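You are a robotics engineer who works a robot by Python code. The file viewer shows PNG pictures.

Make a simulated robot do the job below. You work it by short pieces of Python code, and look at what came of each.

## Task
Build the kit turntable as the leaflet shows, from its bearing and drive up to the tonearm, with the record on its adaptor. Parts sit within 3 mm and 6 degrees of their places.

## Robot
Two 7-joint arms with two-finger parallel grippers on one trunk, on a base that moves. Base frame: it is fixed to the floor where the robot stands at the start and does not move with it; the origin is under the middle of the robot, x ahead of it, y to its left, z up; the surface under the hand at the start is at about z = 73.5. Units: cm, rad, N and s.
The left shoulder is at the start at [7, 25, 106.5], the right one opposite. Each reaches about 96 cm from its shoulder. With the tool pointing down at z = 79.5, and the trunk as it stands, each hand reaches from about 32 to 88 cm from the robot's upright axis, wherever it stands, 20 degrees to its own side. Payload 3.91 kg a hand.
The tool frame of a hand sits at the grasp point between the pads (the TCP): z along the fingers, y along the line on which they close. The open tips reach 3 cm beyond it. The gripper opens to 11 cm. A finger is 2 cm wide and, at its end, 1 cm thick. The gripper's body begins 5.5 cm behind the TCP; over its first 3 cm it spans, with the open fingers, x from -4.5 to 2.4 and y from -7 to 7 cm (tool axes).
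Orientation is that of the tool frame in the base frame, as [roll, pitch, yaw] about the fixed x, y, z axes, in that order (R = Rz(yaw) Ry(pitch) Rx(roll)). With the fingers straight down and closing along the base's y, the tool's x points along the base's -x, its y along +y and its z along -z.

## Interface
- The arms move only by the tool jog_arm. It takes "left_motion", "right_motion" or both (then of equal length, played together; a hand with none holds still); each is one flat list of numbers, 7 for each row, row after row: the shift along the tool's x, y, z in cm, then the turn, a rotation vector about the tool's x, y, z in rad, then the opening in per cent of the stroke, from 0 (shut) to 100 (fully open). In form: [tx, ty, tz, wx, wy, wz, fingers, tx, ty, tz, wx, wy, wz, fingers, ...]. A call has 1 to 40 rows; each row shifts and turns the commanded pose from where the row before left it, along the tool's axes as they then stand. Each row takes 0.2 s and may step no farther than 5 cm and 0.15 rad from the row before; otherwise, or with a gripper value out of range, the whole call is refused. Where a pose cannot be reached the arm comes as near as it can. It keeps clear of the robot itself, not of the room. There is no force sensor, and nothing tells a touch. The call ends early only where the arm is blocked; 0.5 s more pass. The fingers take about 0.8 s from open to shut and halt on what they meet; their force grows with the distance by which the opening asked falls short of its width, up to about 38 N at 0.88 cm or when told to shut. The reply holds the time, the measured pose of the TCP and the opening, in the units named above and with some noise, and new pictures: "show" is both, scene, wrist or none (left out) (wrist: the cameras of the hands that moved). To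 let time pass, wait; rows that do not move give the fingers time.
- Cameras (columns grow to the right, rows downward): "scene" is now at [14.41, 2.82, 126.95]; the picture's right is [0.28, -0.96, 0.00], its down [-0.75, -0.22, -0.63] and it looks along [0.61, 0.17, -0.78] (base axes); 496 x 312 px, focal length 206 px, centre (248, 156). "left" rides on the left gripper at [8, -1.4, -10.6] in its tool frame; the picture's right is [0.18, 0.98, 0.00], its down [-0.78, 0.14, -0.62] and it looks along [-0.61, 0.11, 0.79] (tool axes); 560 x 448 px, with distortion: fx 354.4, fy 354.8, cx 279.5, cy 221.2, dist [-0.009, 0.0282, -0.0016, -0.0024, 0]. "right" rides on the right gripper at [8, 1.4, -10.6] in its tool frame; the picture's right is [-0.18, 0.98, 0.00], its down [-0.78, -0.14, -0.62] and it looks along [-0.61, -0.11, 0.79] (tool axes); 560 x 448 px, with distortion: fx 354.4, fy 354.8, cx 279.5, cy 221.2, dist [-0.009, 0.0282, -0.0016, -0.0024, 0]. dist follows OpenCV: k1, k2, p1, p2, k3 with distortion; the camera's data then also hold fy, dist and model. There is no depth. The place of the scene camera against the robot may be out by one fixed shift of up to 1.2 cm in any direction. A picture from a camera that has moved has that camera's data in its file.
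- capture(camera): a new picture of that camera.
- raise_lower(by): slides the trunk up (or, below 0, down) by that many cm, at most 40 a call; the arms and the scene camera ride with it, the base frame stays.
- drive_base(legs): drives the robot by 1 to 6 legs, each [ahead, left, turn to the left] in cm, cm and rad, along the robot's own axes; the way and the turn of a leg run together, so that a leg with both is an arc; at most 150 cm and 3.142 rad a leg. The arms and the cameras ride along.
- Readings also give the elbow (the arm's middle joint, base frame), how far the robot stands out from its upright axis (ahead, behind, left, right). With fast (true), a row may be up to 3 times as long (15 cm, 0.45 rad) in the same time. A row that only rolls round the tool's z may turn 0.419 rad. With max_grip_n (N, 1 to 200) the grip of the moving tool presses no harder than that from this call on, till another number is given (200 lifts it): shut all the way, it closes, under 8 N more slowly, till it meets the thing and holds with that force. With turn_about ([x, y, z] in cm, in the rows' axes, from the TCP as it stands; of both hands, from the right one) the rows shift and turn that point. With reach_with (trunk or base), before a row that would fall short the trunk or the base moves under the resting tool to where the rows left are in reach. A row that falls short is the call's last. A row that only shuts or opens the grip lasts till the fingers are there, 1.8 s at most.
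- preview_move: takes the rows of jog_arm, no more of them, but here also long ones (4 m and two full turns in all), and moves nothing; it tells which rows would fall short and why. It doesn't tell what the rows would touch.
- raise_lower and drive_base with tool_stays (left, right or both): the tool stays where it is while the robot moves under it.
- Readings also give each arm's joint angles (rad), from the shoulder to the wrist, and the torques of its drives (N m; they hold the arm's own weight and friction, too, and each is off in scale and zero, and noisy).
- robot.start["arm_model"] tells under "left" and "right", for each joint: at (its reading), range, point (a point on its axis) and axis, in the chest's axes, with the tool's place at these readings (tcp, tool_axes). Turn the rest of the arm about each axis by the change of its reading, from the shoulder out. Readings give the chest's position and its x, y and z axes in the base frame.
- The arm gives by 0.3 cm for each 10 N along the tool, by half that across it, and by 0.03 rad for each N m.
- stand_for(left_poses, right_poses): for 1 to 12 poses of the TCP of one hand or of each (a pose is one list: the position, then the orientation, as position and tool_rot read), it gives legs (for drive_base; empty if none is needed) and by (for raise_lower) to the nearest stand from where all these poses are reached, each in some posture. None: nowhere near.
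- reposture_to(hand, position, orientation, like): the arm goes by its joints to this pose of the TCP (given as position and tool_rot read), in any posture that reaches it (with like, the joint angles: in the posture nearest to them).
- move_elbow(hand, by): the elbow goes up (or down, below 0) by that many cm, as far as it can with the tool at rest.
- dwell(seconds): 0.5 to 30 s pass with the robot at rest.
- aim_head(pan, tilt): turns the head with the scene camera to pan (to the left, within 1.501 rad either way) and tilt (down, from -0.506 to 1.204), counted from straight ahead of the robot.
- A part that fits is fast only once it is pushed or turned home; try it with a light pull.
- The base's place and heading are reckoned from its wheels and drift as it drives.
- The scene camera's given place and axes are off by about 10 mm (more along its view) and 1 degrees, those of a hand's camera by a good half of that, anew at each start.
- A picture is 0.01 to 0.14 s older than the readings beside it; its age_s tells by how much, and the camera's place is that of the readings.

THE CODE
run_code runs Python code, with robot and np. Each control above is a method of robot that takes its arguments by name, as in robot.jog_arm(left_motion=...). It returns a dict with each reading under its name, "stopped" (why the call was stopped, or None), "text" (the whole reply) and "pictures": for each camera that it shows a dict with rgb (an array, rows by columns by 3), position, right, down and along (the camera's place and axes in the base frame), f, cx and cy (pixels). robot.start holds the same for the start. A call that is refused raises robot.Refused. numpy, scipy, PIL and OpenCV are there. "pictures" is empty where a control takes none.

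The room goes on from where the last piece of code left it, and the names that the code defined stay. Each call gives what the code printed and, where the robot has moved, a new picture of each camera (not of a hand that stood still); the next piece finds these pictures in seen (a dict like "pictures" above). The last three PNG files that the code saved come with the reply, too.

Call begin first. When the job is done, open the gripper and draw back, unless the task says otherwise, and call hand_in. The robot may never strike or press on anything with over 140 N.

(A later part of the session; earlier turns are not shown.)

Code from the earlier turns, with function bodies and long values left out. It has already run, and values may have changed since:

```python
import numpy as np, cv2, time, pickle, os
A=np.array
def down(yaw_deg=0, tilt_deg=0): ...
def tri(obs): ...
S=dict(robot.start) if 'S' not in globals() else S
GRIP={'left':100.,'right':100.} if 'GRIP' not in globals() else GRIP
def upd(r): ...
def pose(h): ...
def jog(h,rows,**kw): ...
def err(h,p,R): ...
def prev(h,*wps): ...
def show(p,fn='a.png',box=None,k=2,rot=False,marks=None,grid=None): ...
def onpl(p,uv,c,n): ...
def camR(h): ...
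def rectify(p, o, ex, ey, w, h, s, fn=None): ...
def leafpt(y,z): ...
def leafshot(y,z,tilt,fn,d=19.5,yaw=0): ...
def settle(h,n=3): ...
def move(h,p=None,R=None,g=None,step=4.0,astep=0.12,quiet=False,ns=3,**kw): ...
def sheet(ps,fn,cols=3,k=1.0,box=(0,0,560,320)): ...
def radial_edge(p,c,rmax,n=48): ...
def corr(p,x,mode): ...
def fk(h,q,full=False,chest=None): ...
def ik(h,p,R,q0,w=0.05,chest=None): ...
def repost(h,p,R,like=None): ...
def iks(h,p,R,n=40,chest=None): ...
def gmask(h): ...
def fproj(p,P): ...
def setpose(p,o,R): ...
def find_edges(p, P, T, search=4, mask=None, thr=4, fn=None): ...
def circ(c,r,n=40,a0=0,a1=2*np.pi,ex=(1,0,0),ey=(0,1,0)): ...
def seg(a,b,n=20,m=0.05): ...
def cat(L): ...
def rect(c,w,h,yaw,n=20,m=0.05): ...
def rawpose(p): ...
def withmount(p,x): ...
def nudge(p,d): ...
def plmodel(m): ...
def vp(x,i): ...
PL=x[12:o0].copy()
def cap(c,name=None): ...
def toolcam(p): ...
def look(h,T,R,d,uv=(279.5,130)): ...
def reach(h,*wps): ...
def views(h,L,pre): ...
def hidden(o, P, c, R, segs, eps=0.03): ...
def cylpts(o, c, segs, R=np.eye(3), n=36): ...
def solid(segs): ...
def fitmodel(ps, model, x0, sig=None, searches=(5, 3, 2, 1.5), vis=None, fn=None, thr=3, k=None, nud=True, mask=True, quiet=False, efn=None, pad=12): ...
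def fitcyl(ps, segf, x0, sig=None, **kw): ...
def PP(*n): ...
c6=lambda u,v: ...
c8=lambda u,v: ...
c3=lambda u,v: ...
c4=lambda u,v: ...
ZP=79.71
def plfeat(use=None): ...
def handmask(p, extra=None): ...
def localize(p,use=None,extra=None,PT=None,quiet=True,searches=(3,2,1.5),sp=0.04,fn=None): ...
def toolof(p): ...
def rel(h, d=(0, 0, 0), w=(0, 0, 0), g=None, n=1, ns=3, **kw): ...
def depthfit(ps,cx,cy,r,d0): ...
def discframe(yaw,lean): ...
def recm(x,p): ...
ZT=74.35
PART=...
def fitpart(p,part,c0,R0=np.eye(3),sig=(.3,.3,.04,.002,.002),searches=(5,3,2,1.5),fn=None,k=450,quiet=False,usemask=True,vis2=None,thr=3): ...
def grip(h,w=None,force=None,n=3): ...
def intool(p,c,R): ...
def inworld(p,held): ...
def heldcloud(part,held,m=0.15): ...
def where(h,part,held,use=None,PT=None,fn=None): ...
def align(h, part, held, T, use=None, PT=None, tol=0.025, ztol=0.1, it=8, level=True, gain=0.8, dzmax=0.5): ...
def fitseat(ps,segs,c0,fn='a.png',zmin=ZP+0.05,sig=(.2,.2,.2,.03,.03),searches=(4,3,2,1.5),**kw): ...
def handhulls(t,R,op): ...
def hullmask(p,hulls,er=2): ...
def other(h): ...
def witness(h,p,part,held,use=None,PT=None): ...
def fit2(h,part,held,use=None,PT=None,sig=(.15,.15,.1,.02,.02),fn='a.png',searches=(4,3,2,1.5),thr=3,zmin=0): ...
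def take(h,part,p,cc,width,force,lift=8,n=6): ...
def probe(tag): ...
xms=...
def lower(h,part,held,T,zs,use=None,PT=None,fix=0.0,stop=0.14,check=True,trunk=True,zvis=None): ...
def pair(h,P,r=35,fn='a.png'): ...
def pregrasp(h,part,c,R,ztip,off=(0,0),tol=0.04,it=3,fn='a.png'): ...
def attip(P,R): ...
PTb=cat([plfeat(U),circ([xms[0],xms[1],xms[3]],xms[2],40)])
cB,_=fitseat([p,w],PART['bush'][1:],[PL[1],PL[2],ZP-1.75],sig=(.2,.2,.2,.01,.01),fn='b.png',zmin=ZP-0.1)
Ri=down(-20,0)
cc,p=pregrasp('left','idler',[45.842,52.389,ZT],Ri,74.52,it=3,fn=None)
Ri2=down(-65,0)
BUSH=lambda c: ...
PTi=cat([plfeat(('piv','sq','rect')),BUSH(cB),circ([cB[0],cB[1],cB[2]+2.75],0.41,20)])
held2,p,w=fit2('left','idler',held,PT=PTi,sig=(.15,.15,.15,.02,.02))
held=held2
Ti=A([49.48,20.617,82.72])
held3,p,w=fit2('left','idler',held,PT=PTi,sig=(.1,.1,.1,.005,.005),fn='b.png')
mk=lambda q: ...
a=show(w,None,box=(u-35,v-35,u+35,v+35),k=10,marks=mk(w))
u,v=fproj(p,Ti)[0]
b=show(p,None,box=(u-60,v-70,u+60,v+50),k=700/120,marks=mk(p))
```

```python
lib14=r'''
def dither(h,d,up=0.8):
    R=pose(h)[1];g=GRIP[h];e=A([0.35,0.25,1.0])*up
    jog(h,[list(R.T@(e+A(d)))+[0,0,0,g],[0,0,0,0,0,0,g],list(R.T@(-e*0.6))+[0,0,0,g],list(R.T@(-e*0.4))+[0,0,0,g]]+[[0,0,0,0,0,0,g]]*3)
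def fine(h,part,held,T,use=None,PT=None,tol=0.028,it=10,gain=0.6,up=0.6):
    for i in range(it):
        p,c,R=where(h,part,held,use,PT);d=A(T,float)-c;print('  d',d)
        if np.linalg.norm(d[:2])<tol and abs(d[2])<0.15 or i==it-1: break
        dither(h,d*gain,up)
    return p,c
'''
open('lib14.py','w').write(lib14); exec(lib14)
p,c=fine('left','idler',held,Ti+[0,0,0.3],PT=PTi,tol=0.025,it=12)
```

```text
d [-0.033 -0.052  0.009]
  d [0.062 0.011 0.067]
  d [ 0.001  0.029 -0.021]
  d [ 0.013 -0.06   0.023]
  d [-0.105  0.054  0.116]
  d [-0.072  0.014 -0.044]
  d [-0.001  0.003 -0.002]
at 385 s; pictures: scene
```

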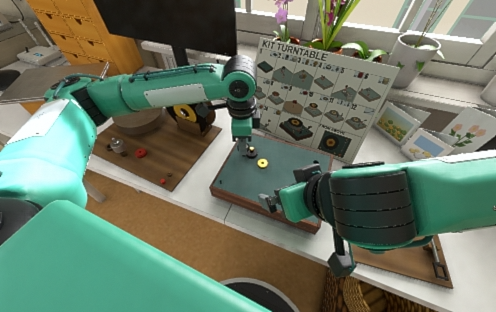

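```python
p,c,ok=lower('left','idler',held,Ti,[82.72,82.55,82.35,82.1,81.8,81.5,81.3,81.15,81.0],PT=PTi)
pair('left',Ti-[0,0,1],r=55)
```

```text
z 82.72 lag -0.02 off [-0.01   0.031] slip -0.00 open 3.51 dtq [-1.    0.89  0.06  0.22 -0.1   0.08 -0.02]
  z 82.55 lag 0.04 off [ 0.015 -0.019] slip 0.00 open 3.51 dtq [-0.47 -0.12  0.2  -0.17 -0.11  0.1   0.  ]
  z 82.35 lag 0.08 off [-0.002  0.005] slip 0.01 open 3.51 dtq [-0.97  0.28 -0.01  0.03 -0.12  0.03 -0.04]
  z 82.10 lag -0.00 off [0.046 0.025] slip 0.01 open 3.51 dtq [-1.03  0.96  0.05  0.07 -0.13  0.07 -0.02]
  z 81.80 lag -0.02 off [-0.003 -0.03 ] slip 0.01 open 3.51 dtq [-1.12  0.82 -0.24  0.09 -0.15  0.11 -0.04]
  z 81.50 lag -0.11 off [ 0.028 -0.012] slip 0.01 open 3.51 dtq [-0.73  0.62 -0.03  0.24 -0.1   0.07 -0.01]
  z 81.30 lag -0.00 off [-0.026 -0.026] slip 0.01 open 3.51 dtq [-0.99 -0.18  0.06  0.04 -0.11  0.22 -0.02]
  z 81.15 lag 0.12 off [-0.038 -0.03 ] slip 0.00 open 3.51 dtq [-2.16  0.69 -0.92 -0.03 -0.08  0.01 -0.05]
  z 81.00 lag 0.27 off [-0.041 -0.029] slip 0.01 open 3.51 dtq [-2.61  0.27 -1.79 -0.44 -0.03 -0.17 -0.04]
  CONTACT
at 391 s; pictures: scene, right, left, a.png
```

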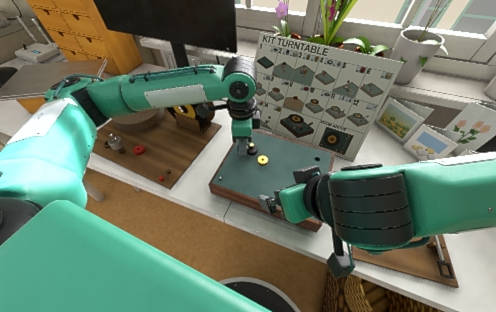

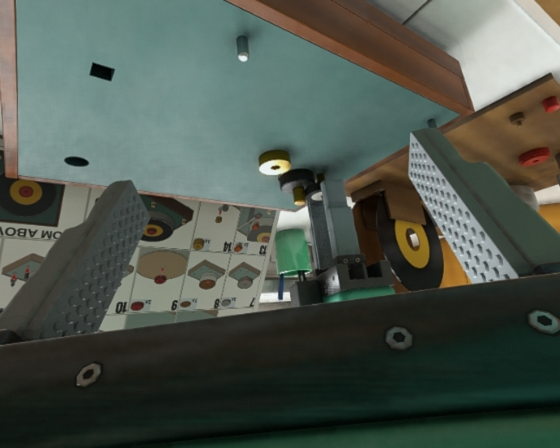

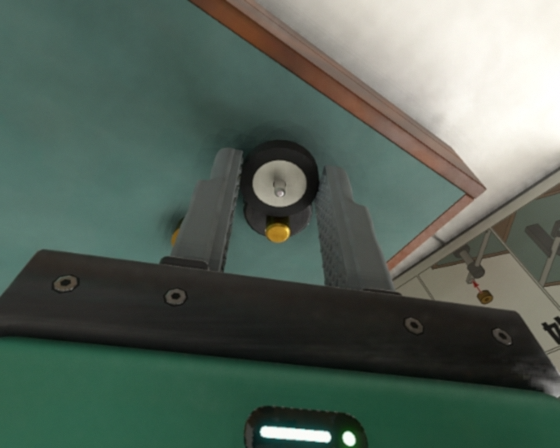

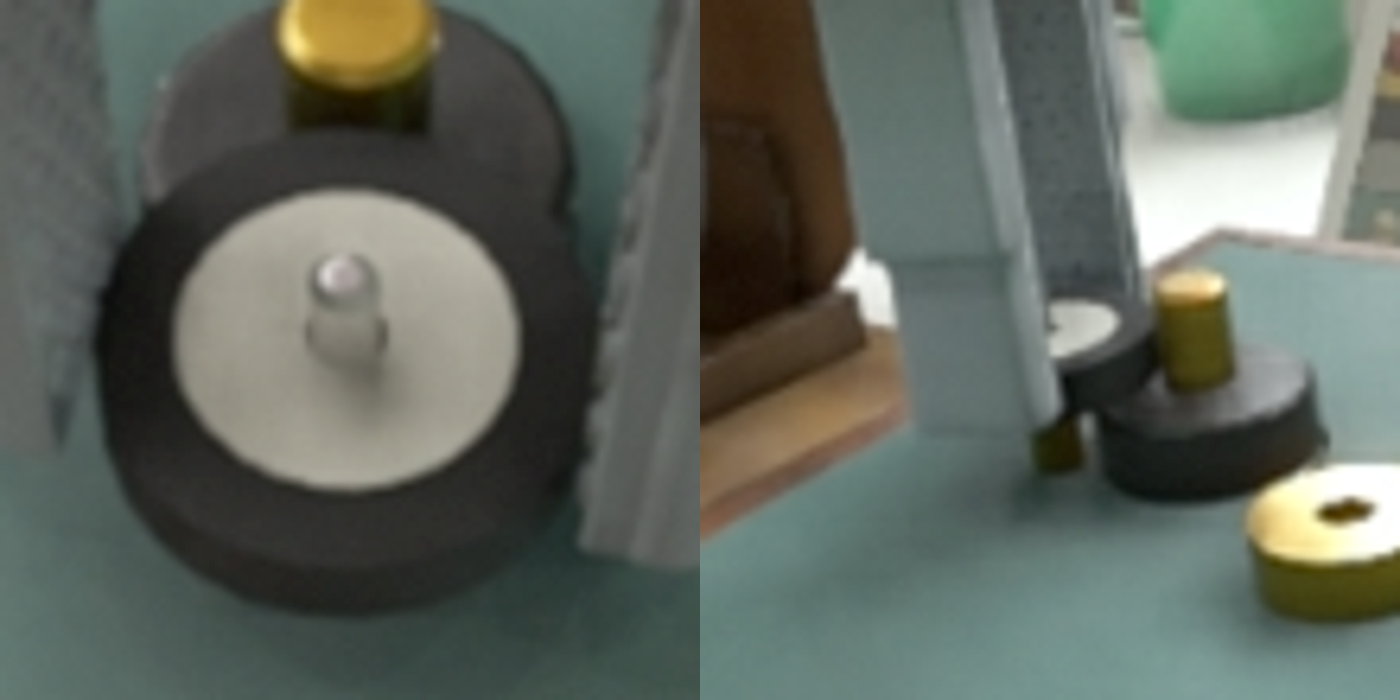

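```python
upd(robot.raise_lower(by=0.27));grip('left',4.5,n=5)
upd(robot.raise_lower(by=1.8));rel('left',(0,0,4),n=3)
p=localize(cap('left'),PT=PTi);w=localize(cap('right'),PT=PTi)
cI,_=fitseat([p,w],[(1.79,0,0.78,'t'),(1.222,0,0.78,'tx')],[49.48,20.617,81.2],sig=(.2,.2,.2,.02,.02),fn='b.png')
Rs=down(-10,20)
move('left',[46,28,94],down(-45,5),g=5.8/11*100)
if reach('left',(attip([39,52,90],Rs),Rs),(attip([37.22,59.82,87],Rs),Rs),(attip([37.22,59.82,78.2],Rs),Rs)):
    move('left',attip([39,52,90],Rs),Rs);move('left',attip([37.22,59.82,86],Rs),Rs)
PART['spindle']=[(0.35,0,2.95,'sb'),(1.88,2.95,5.49,'tsb'),(0.653,5.49,5.92,'tsb'),(0.331,5.92,7.7,'ts')]
PART['spindle_up']=PART['spindle'][1:]
cc,p=pregrasp('left','spindle_up',[37.218,59.818,ZT],Rs,82.0,it=2)
```

```text
open 4.52
fit [-0.006 -0.009  0.005 -0.001 -0.002] sd [0.02  0.019 0.022 0.006 0.007] rms 0.35 n [93, 96]
seat [49.474 20.608 81.205] tilt [-0.045 -0.09 ]
left at [46.03 27.77 94.12] err [-0.03  0.23 -0.12] [ 0.087  0.377 -0.007] open 5.81
left at [38.01 52.24 92.65] err [-0.02  -0.062  0.169] [ 0.067 -0.423  0.168] open 5.81
left at [36.28 60.   88.74] err [-0.07  -0.002  0.079] [-0.277  0.162  0.065] open 5.81
part [37.206 59.863 74.34 ] d [-0.097  0.046 -3.995] w [-0.301  0.079  0.039]
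part [37.185 59.784 74.347] d [ 0.076 -0.04  -0.137] w [0.223 0.055 0.072]
at 402 s; pictures: scene, right, left, b.png, a.png
```

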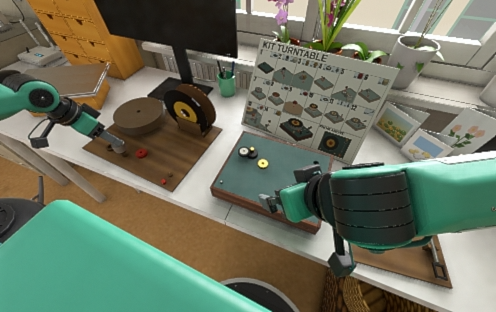

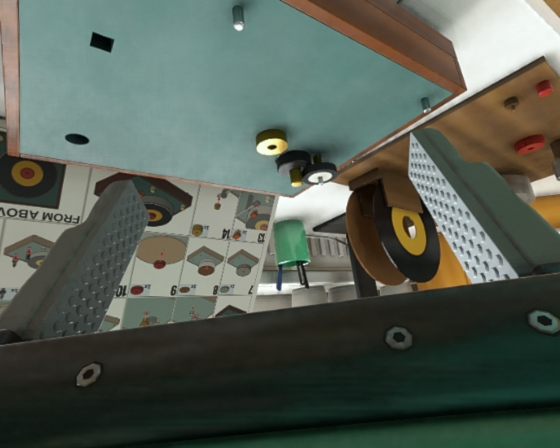

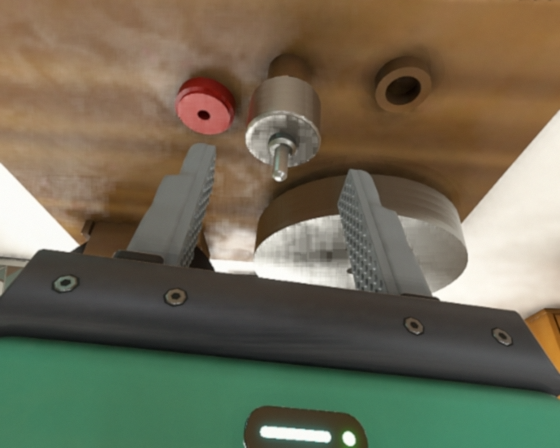

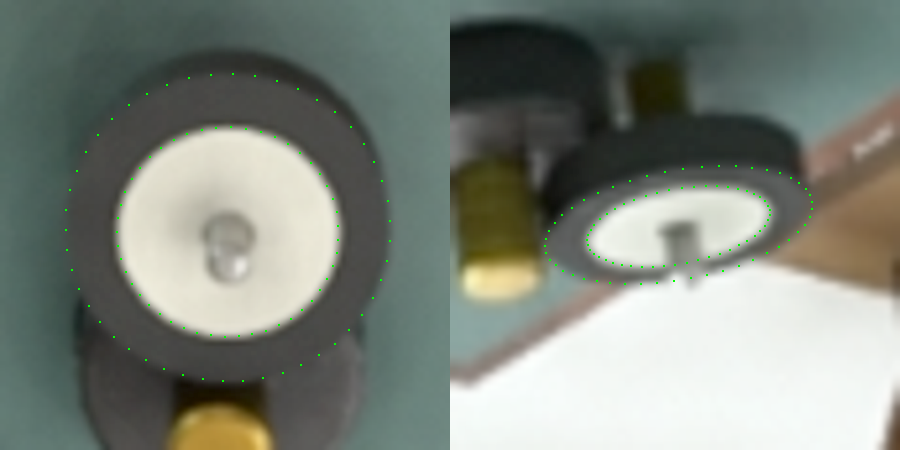

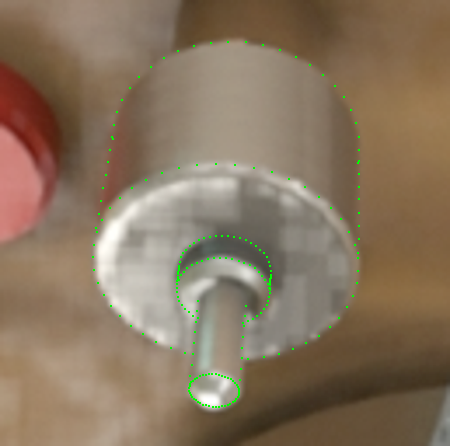

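```python
cc,p=pregrasp('left','spindle_up',[37.218,59.818,ZT],Rs,78.3,off=(0.25,-0.04),it=5,fn=None)
pre=intool(p,cc,np.eye(3));print('pre',pre[0])
grip('left',4.4);grip('left',None,20,n=6)
upd(robot.raise_lower(by=1.0));print(S['left_joint torques'],pose('left')[0])
upd(robot.raise_lower(by=3.0));print(S['left_joint torques'],pose('left')[0])
rel('left',(0,0,8),n=3)
upd(robot.raise_lower(by=-4.0))
p=cap('left');c1,R1,im=fitpart(p,'spindle_up',*inworld(p,pre),sig=(.15,.15,.015,.01,.01));held=intool(p,c1,R1);print('held',held[0],'open',p['open'])
show(p,'a.png',box=(200,90,360,270),k=5)
```

```text
part [37.185 59.78  74.347] d [ 0.326 -0.084 -3.837] w [0.223 0.055 0.072]
part [37.236 59.845 74.363] d [ 0.032 -0.153  0.017] w [0.221 0.082 0.081]
part [37.241 59.758 74.367] d [-0.049 -0.013  0.061] w [0.215 0.065 0.093]
pre [ 1.612 -0.013  6.533]
open 4.35
open 3.68
[2.9, 10.17, 10.0, -0.01, 0.16, 0.33, -0.05] [36.61 59.79 81.91]
[2.76, 9.94, 9.93, 0.35, 0.08, 0.35, 0.04] [36.61 59.99 85.19]
fit [-0.1    0.063  0.023  0.005  0.007] sd [0.021 0.016 0.011 0.003 0.003] rms 0.75 n [192]
held [1.706 0.032 6.473] open 3.68
at 412 s; pictures: scene, left, a.png
```

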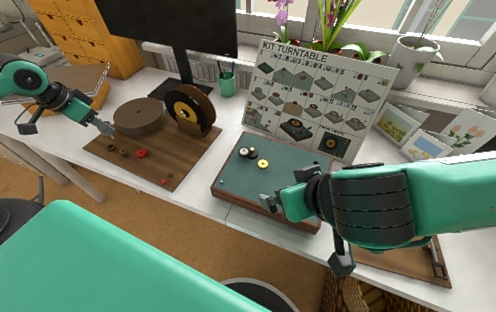

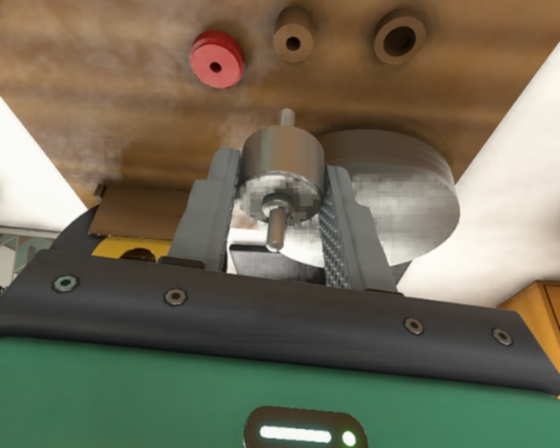

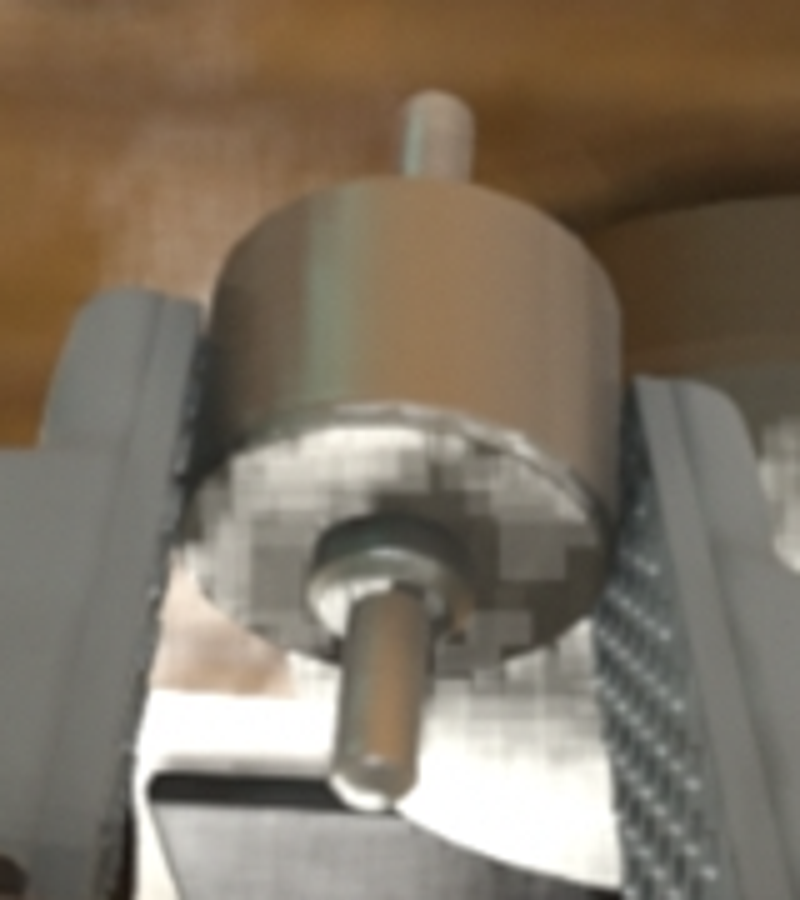

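```python
Rs2=down(-90,20)
move('left',[39,52,95],Rs)
move('left',[46,30,95],down(-55,20))
def placepose(T,held,R): return A(T,float)-R@held[0]
move('left',placepose([cB[0],cB[1],85.0],held,Rs2),Rs2)
PTs=cat([plfeat(('piv','sq','rect')),circ([cI[0],cI[1],cI[2]+.78],1.222,30),BUSH(cB)])
held2,p,w=fit2('left','spindle',held,PT=PTs,sig=(.15,.15,.15,.02,.02))
p['mask']=handmask(p,heldcloud('spindle',held))
xB,im=fitcyl([p,w],lambda x:[(1.395,ZP,x[2],'tsb'),(x[3],0,x[2],'tx')],[cB[0],cB[1],80.7,0.41],searches=(2,1.5),fn='b.png',k=400)
```

```text
left at [38.96 51.78 94.92] err [0.04 0.22 0.08] [-0.115 -0.158  0.144] open 3.68
left at [46.07 29.98 94.96] err [-0.07  0.02  0.04] [ 0.03  -0.149 -0.083] open 3.68
left at [48.42 14.85 91.57] err [ 0.04  -0.208  0.096] [ 0.054  0.086 -0.043] open 3.68
fit [-0.017 -0.041  0.037 -0.016  0.001] sd [0.007 0.009 0.007 0.002 0.001] rms 0.75 n [228, 86]
held [1.706 0.032 6.473] -> [1.654 0.015 6.453] tilt [0.503 0.387]
fit [48.488 14.028 80.692  0.413] sd [0.017 0.018 0.013 0.006] rms 0.39 n [105, 108]
at 418 s; pictures: scene, left, a.png, b.png
```

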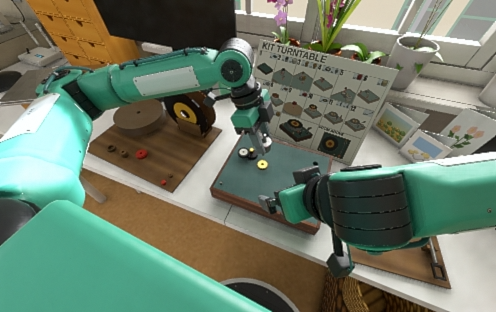

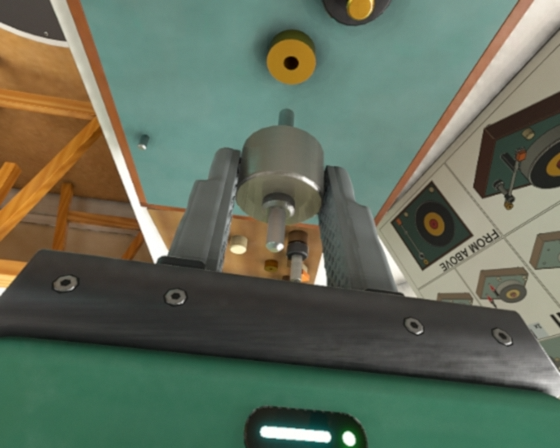

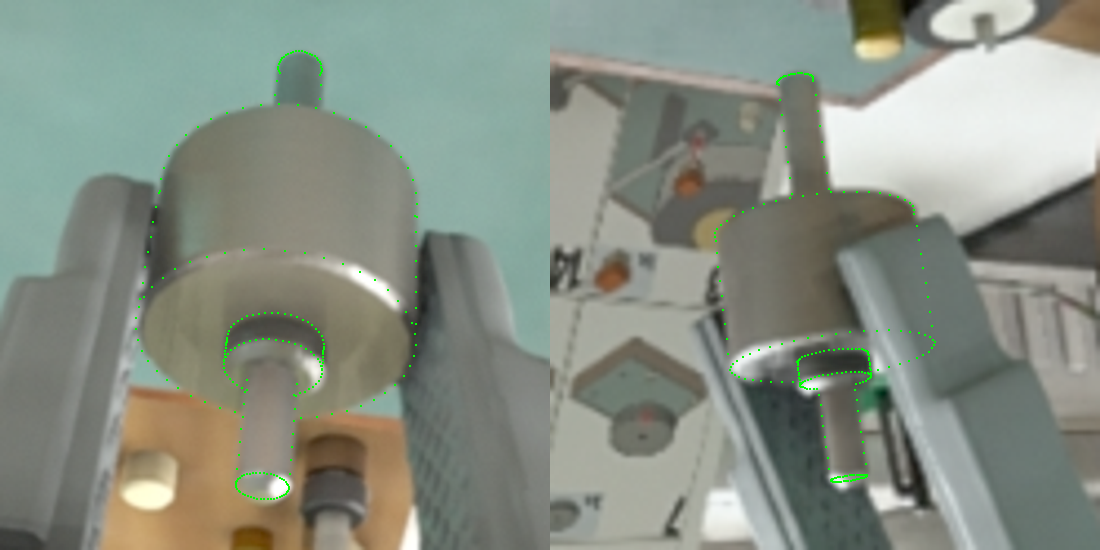

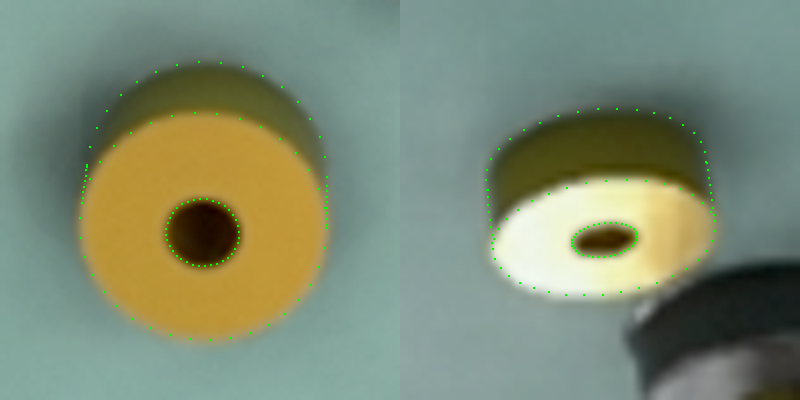

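```python
held=held2;Ts=A([48.49,14.03,80.70])
p,c=align('left','spindle',held,Ts+[0,0,1.2],PT=PTs,tol=0.06,gain=0.6,it=3)
held,p,w=fit2('left','spindle',held,PT=PTs,sig=(.1,.1,.1,.01,.01),fn='b.png')
p,c=align('left','spindle',held,Ts+[0,0,0.3],PT=PTs,tol=0.06,gain=0.6,it=3)
p,c=fine('left','spindle',held,Ts+[0,0,0.3],PT=PTs,tol=0.028,it=10)
pair('left',Ts+[0,0,0.5],r=35)
```

```text
d [ 0.023 -0.014 -3.119] tilt [0.502 0.385]
  d [-0.019  0.051  0.043] tilt [-0.012  0.166]
fit [ 0.012  0.002 -0.004  0.001 -0.002] sd [0.008 0.01  0.007 0.002 0.001] rms 0.76 n [224, 82]
held [1.654 0.015 6.453] -> [1.658 0.027 6.456] tilt [-0.056  0.3  ]
  d [-0.03   0.049 -0.852] tilt [-0.059  0.301]
  d [0.002 0.016 0.007] tilt [-0.504  0.066]
  d [ 0.024  0.008 -0.051] tilt [ 0.147 -0.301]
  d [ 0.024  0.009 -0.05 ]
at 422 s; pictures: scene, left, b.png, a.png
```

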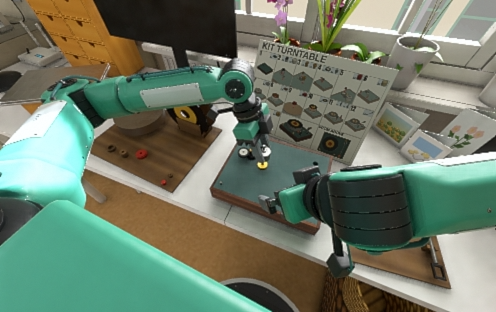

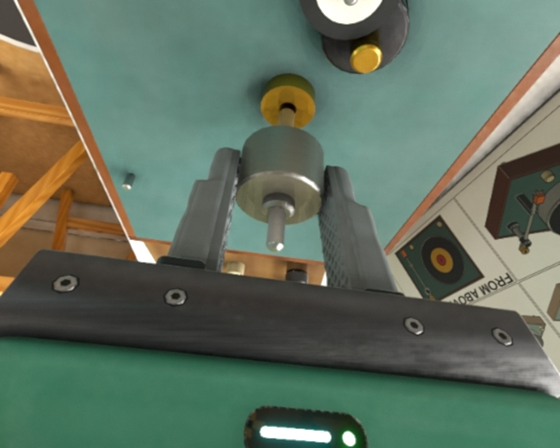

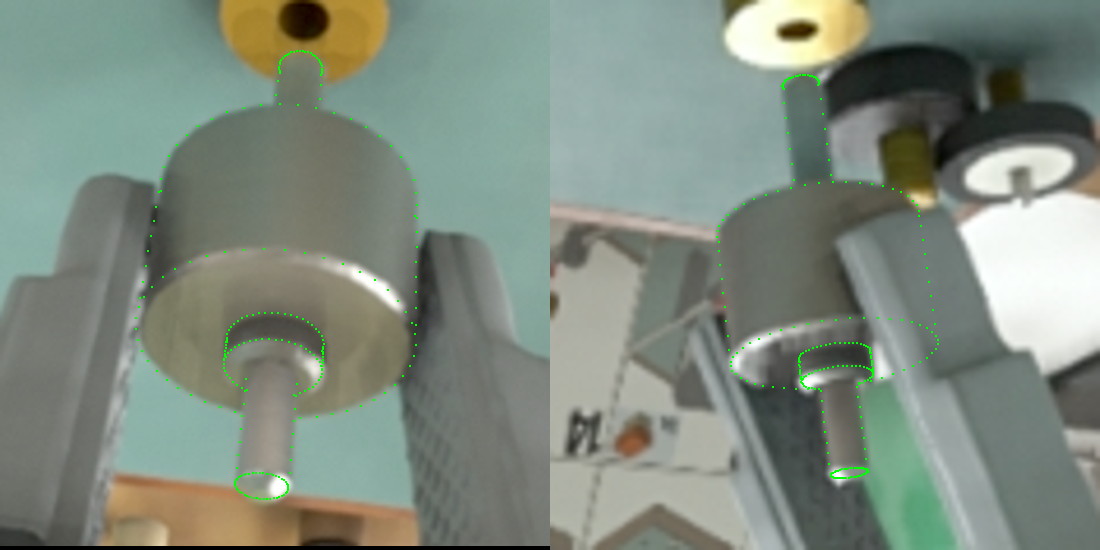

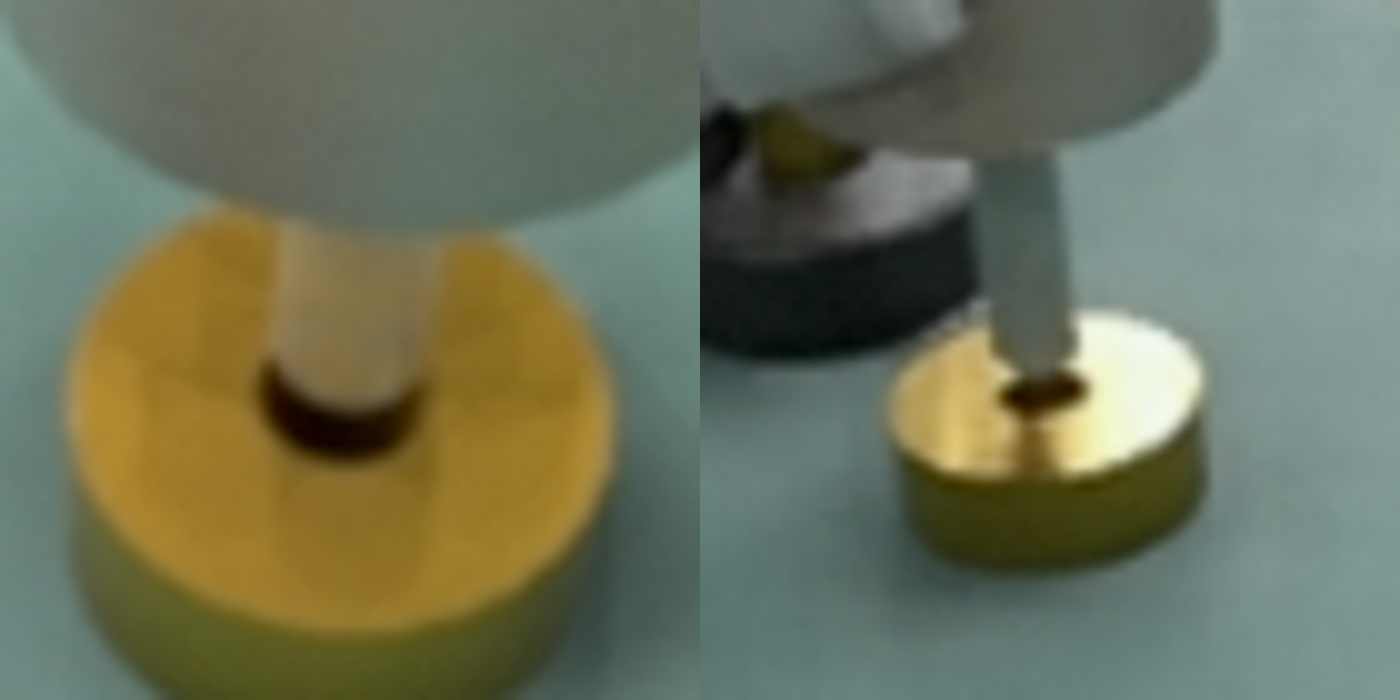

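```python
print(pose('right')[0])
PTs2=cat([plfeat(('piv','sq','rect')),circ([cI[0],cI[1],cI[2]+.78],1.222,30),circ([xms[0],xms[1],xms[3]],xms[2],30)])
p,c,ok=lower('left','spindle',held,Ts,[80.7,80.5,80.3,79.9,79.4,78.9,78.4,78.1,77.9,77.75,77.6,77.45],PT=PTs2,zvis=80.9)
pair('left',Ts+[0,0,1.5],r=60)
```

```text
[35.98  3.38 92.96]
  z 80.70 lag -0.01 off [-0.038  0.028] slip -0.00 open 3.68 dtq [ 0.04 -0.27 -0.1  -0.33 -0.11  0.04  0.  ]
  z 80.50 lag -0.02 off [-0.001  0.009] slip -0.00 open 3.68 dtq [ 0.12  0.    0.2  -0.02 -0.04 -0.01 -0.01]
  z 80.30 lag -0.05 off [-0.012  0.04 ] slip 0.00 open 3.68 dtq [ 0.37 -0.06  0.33 -0.17  0.   -0.13  0.08]
  z 79.90 lag 0.03 off [-0.001  0.   ] slip 0.00 open 3.68 dtq [ 0.11 -0.08  0.13 -0.01 -0.1   0.01  0.02]
  z 79.40 lag 0.03 off [0.016 0.017] slip -0.00 open 3.68 dtq [ 0.2  -0.12  0.05 -0.03 -0.09  0.01 -0.02]
  z 78.90 lag 0.02 off [0.025 0.035] slip -0.00 open 3.68 dtq [ 0.27 -0.16  0.11 -0.36 -0.14 -0.01  0.01]
  z 78.40 lag 0.02 off [-0.036  0.032] slip -0.00 open 3.68 dtq [ 0.2  -0.12 -0.3  -0.29 -0.11  0.   -0.01]
  z 78.10 lag -0.01 off [0.02  0.031] slip 0.00 open 3.68 dtq [ 0.88 -0.11  0.12  0.07  0.08 -0.09  0.04]
  z 77.90 lag 0.02 off [-0.    0.05] slip -0.00 open 3.68 dtq [-0.42 -0.38 -0.55 -0.62 -0.1  -0.07  0.04]
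  z 77.75 lag 0.15 off [0.012 0.004] slip -0.00 open 3.68 dtq [-1.16  0.05 -1.04 -0.19 -0.21 -0.24  0.02]
  CONTACT
at 429 s; pictures: scene, right, left, a.png
```

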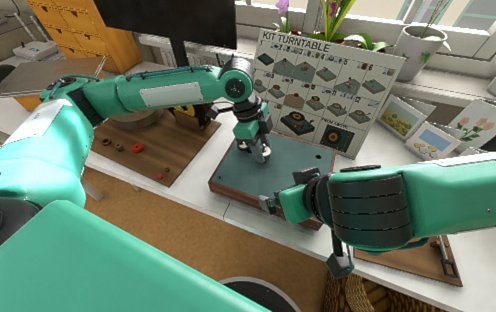

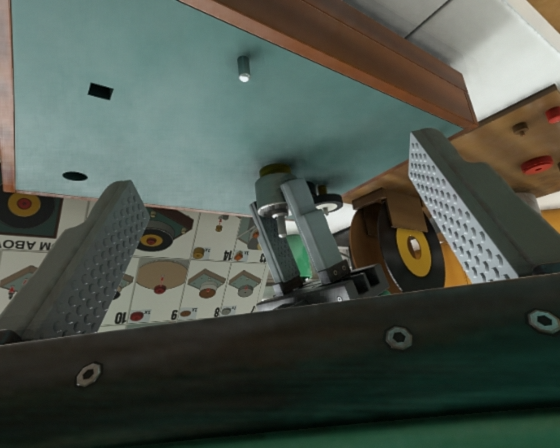

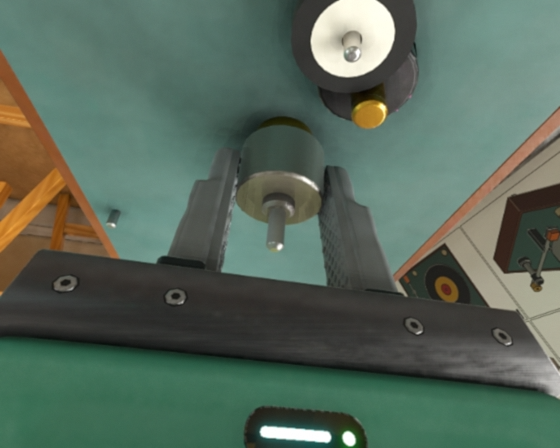

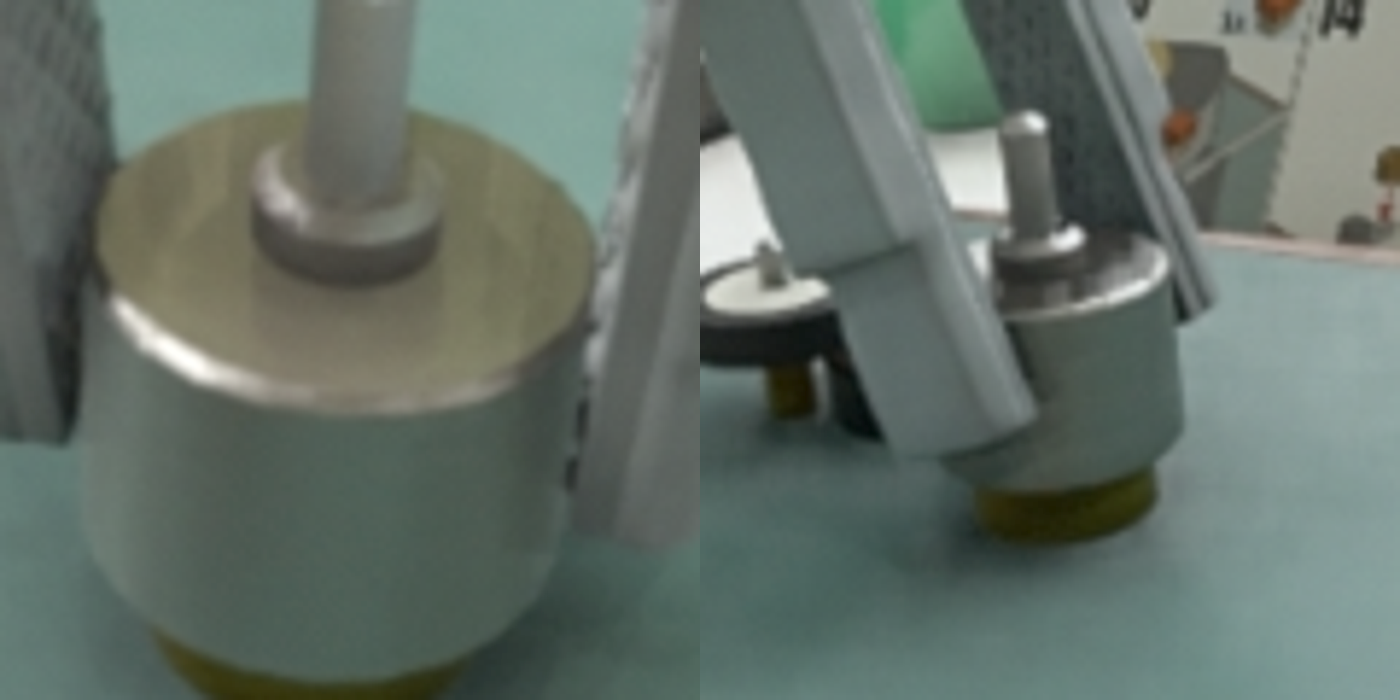

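```python
upd(robot.raise_lower(by=-0.15));print(where('left','spindle',held,PT=PTs2)[1])
upd(robot.raise_lower(by=0.3));grip('left',4.9,n=5)
upd(robot.raise_lower(by=3.2));rel('left',(0,1,4),n=3)
p=localize(cap('left'),PT=PTs2);w=localize(cap('right'),PT=PTs2)
cS,_=fitseat([p,w],PART['spindle_up'],[48.49,14.03,77.9],sig=(.2,.2,.2,.02,.02),fn='b.png')
Rc=down(0,0)
move('left',[45,30,94],down(-45,5),g=2.8/11*100)
if reach('left',([36,41,89],Rc),([33.6,40.36,82],Rc),([33.6,40.36,77.8],Rc)):
    move('left',[36,41,89],Rc);move('left',[33.6,40.36,81],Rc)
    cc,p=pregrasp('left','cap',[33.588,40.358,ZT],Rc,76.2,it=2)
print(S['left_joint angles'])
```

```text
[48.507 14.033 77.878]
open 4.89
fit [ 0.013  0.033  0.001  0.026 -0.006] sd [0.023 0.023 0.018 0.003 0.003] rms 0.65 n [230, 231]
seat [48.503 14.063 77.901] tilt [ 1.496 -0.352]
left at [45.01 30.08 94.15] err [-0.01 -0.08 -0.15] [ 0.013 -0.196 -0.091] open 2.82
left at [36.1  41.14 88.95] err [-0.1  -0.14  0.05] [-0.034  0.172  0.263] open 2.82
left at [33.4  40.56 81.04] err [ 0.2  -0.2  -0.04] [-0.034  0.057 -0.091] open 2.82
part [33.6   40.354 74.347] d [ 0.203 -0.104 -1.801] w [ 0.014  0.071 -0.074]
part [33.637 40.396 74.351] d [-0.024  0.132 -0.098] w [-0.023  0.044 -0.142]
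[1.007, 1.604, -1.368, 2.393, 1.309, -1.312, 0.829]
at 441 s; pictures: scene, right, left, b.png, a.png
```

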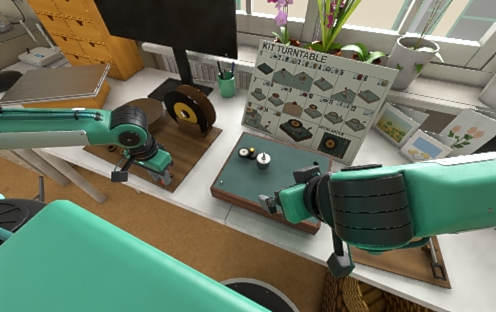

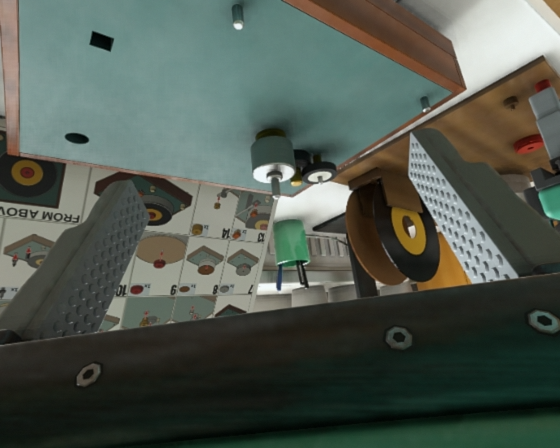

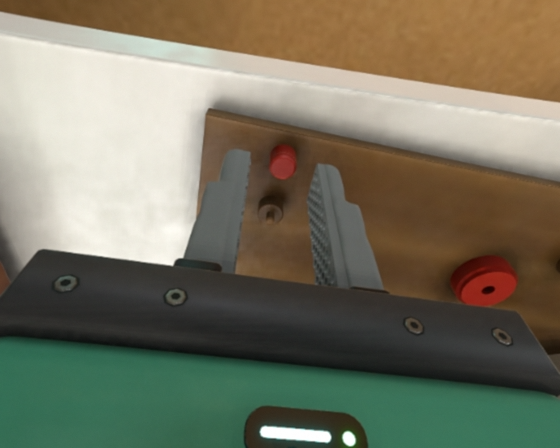

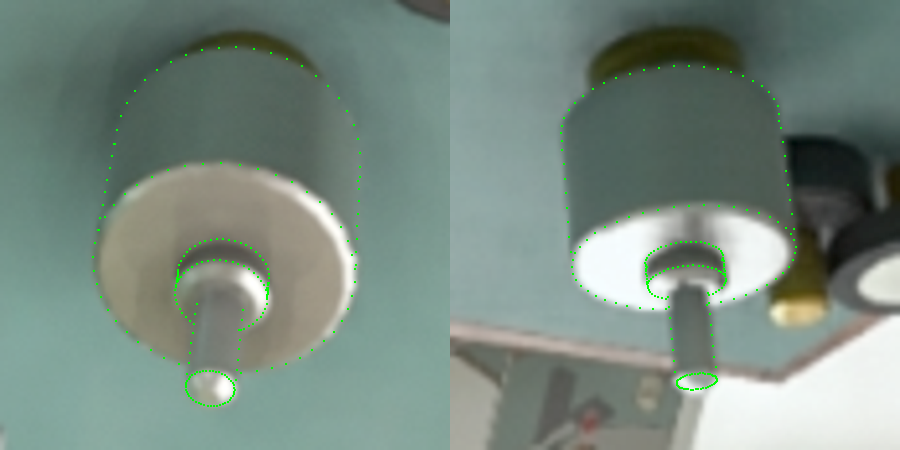

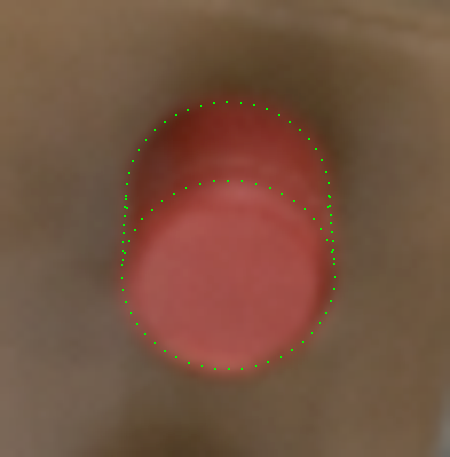

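```python
cc,p=pregrasp('left','cap',[33.588,40.358,ZT],Rc,74.75,it=4,fn=None)
held=take('left','cap',p,cc,1.29,10,lift=12)
Rc2=down(-65,0)
move('left',[43,32,93],down(-35,0));move('left',[49.48,20.62,91],Rc2)
PTc=cat([plfeat(('piv','sq','rect')),circ([cI[0],cI[1],cI[2]+.78],1.222,40),circ([cI[0],cI[1],cI[2]+.78],1.79,40)])
held2,p,w=fit2('left','cap',held,PT=PTc,sig=(.15,.15,.15,.01,.01))
```

```text
part [33.635 40.397 74.351] d [-0.026  0.133 -1.548] w [-0.023  0.044 -0.142]
part [33.655 40.395 74.347] d [-0.064  0.094  0.06 ] w [-0.002  0.06  -0.124]
part [33.657 40.372 74.349] d [ 0.079 -0.002 -0.015] w [-0.001  0.101 -0.184]
part [33.639 40.357 74.348] d [ 0.019  0.002 -0.107] w [ 0.046  0.081 -0.153]
pre [-0.019  0.002  3.509]
open 2.03
open 1.24
fit [-0.035 -0.002  0.002 -0.    -0.   ] sd [0.011 0.017 0.015 0.004 0.004] rms 0.64 n [29]
held [0.017 0.001 3.506] open 1.21
left at [43.03 31.8  92.88] err [-0.03  0.2   0.12] [ 0.056 -0.179 -0.13 ] open 1.21
left at [49.6  20.68 91.3 ] err [-0.12 -0.06 -0.3 ] [-0.087  0.187  0.294] open 1.21
fit [-0.001  0.022 -0.06   0.004 -0.002] sd [0.019 0.013 0.019 0.008 0.009] rms 0.40 n [28, 11]
held [0.017 0.001 3.506] -> [0.037 0.008 3.566] tilt [-0.393  0.254]
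at 453 s; pictures: scene, left, b.png, a.png
```

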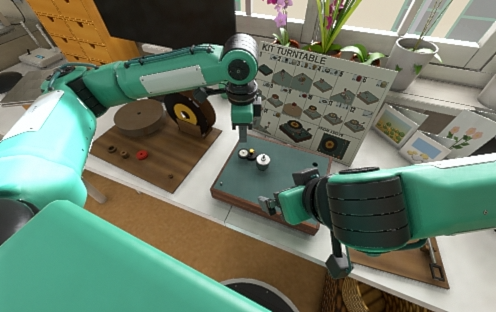

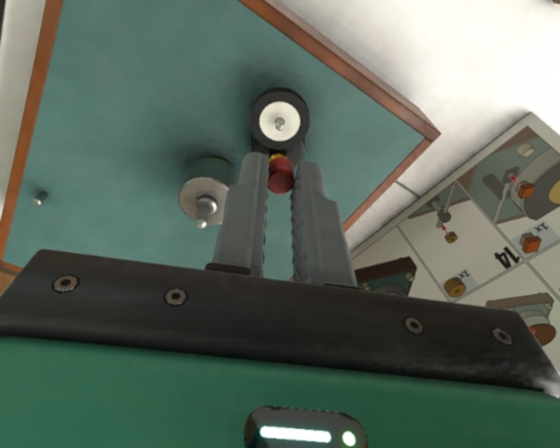

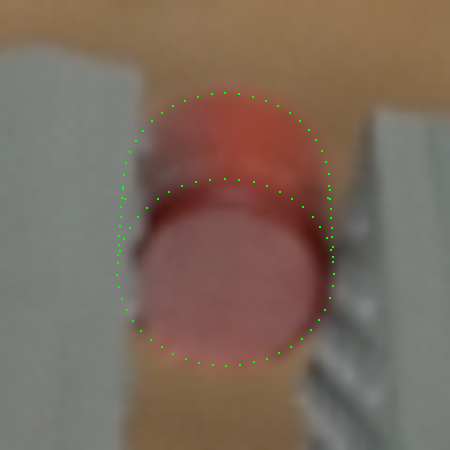

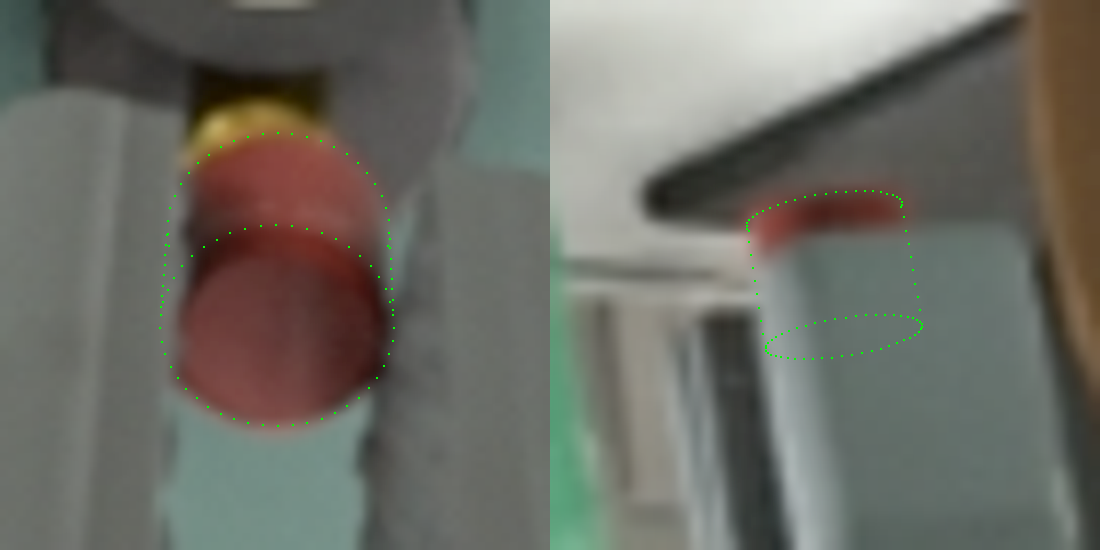

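```python
held=(A([0.025,0.008,3.53]),held[1])
p,c=align('left','cap',held,Ti+[0,0,0.3],PT=PTc,tol=0.06,gain=0.6,it=3)
p,c=fine('left','cap',held,Ti+[0,0,0.3],PT=PTc,tol=0.026,it=12)
pair('left',Ti,r=35,fn='b.png')
p,c,ok=lower('left','cap',held,Ti,[82.72,82.55,82.38,82.2,82.05,81.9,81.75],PT=PTc)
pair('left',Ti-[0,0,.5],r=40)
```

```text
d [-0.053  0.024 -4.694] tilt [-0.167  0.14 ]
  d [-0.062 -0.164  0.136] tilt [-0.13   0.211]
  d [ 0.055  0.065 -0.004] tilt [-0.155  0.206]
  d [ 0.057  0.065 -0.005]
  d [0.125 0.004 0.01 ]
  d [ 0.013  0.003 -0.055]
  z 82.72 lag 0.03 off [ 0.039 -0.009] slip 0.00 open 1.21 dtq [-0.85  0.19 -0.11  0.04 -0.05  0.11 -0.02]
  z 82.55 lag -0.04 off [-0.07  -0.022] slip -0.00 open 1.21 dtq [-0.38 -0.14 -0.11 -0.02  0.06  0.02  0.01]
  z 82.38 lag -0.00 off [-0.049 -0.024] slip -0.00 open 1.21 dtq [-0.74  0.15  0.13  0.22 -0.02  0.09 -0.05]
  z 82.20 lag -0.02 off [-0.048 -0.019] slip 0.00 open 1.21 dtq [-0.6  -0.75 -0.19 -0.51 -0.02  0.05  0.  ]
  z 82.05 lag -0.02 off [ 0.03  -0.037] slip -0.00 open 1.21 dtq [-0.65 -0.3  -0.28 -0.26 -0.05  0.09 -0.02]
  z 81.90 lag 0.11 off [ 0.03  -0.037] slip 0.00 open 1.21 dtq [-1.55  0.16 -0.77 -0.22 -0.01  0.08 -0.05]
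  z 81.75 lag 0.27 off [ 0.025 -0.024] slip -0.02 open 1.21 dtq [-2.87 -0.84 -2.61 -0.69 -0.01  0.05 -0.01]
  CONTACT
at 465 s; pictures: scene, right, left, b.png, a.png
```

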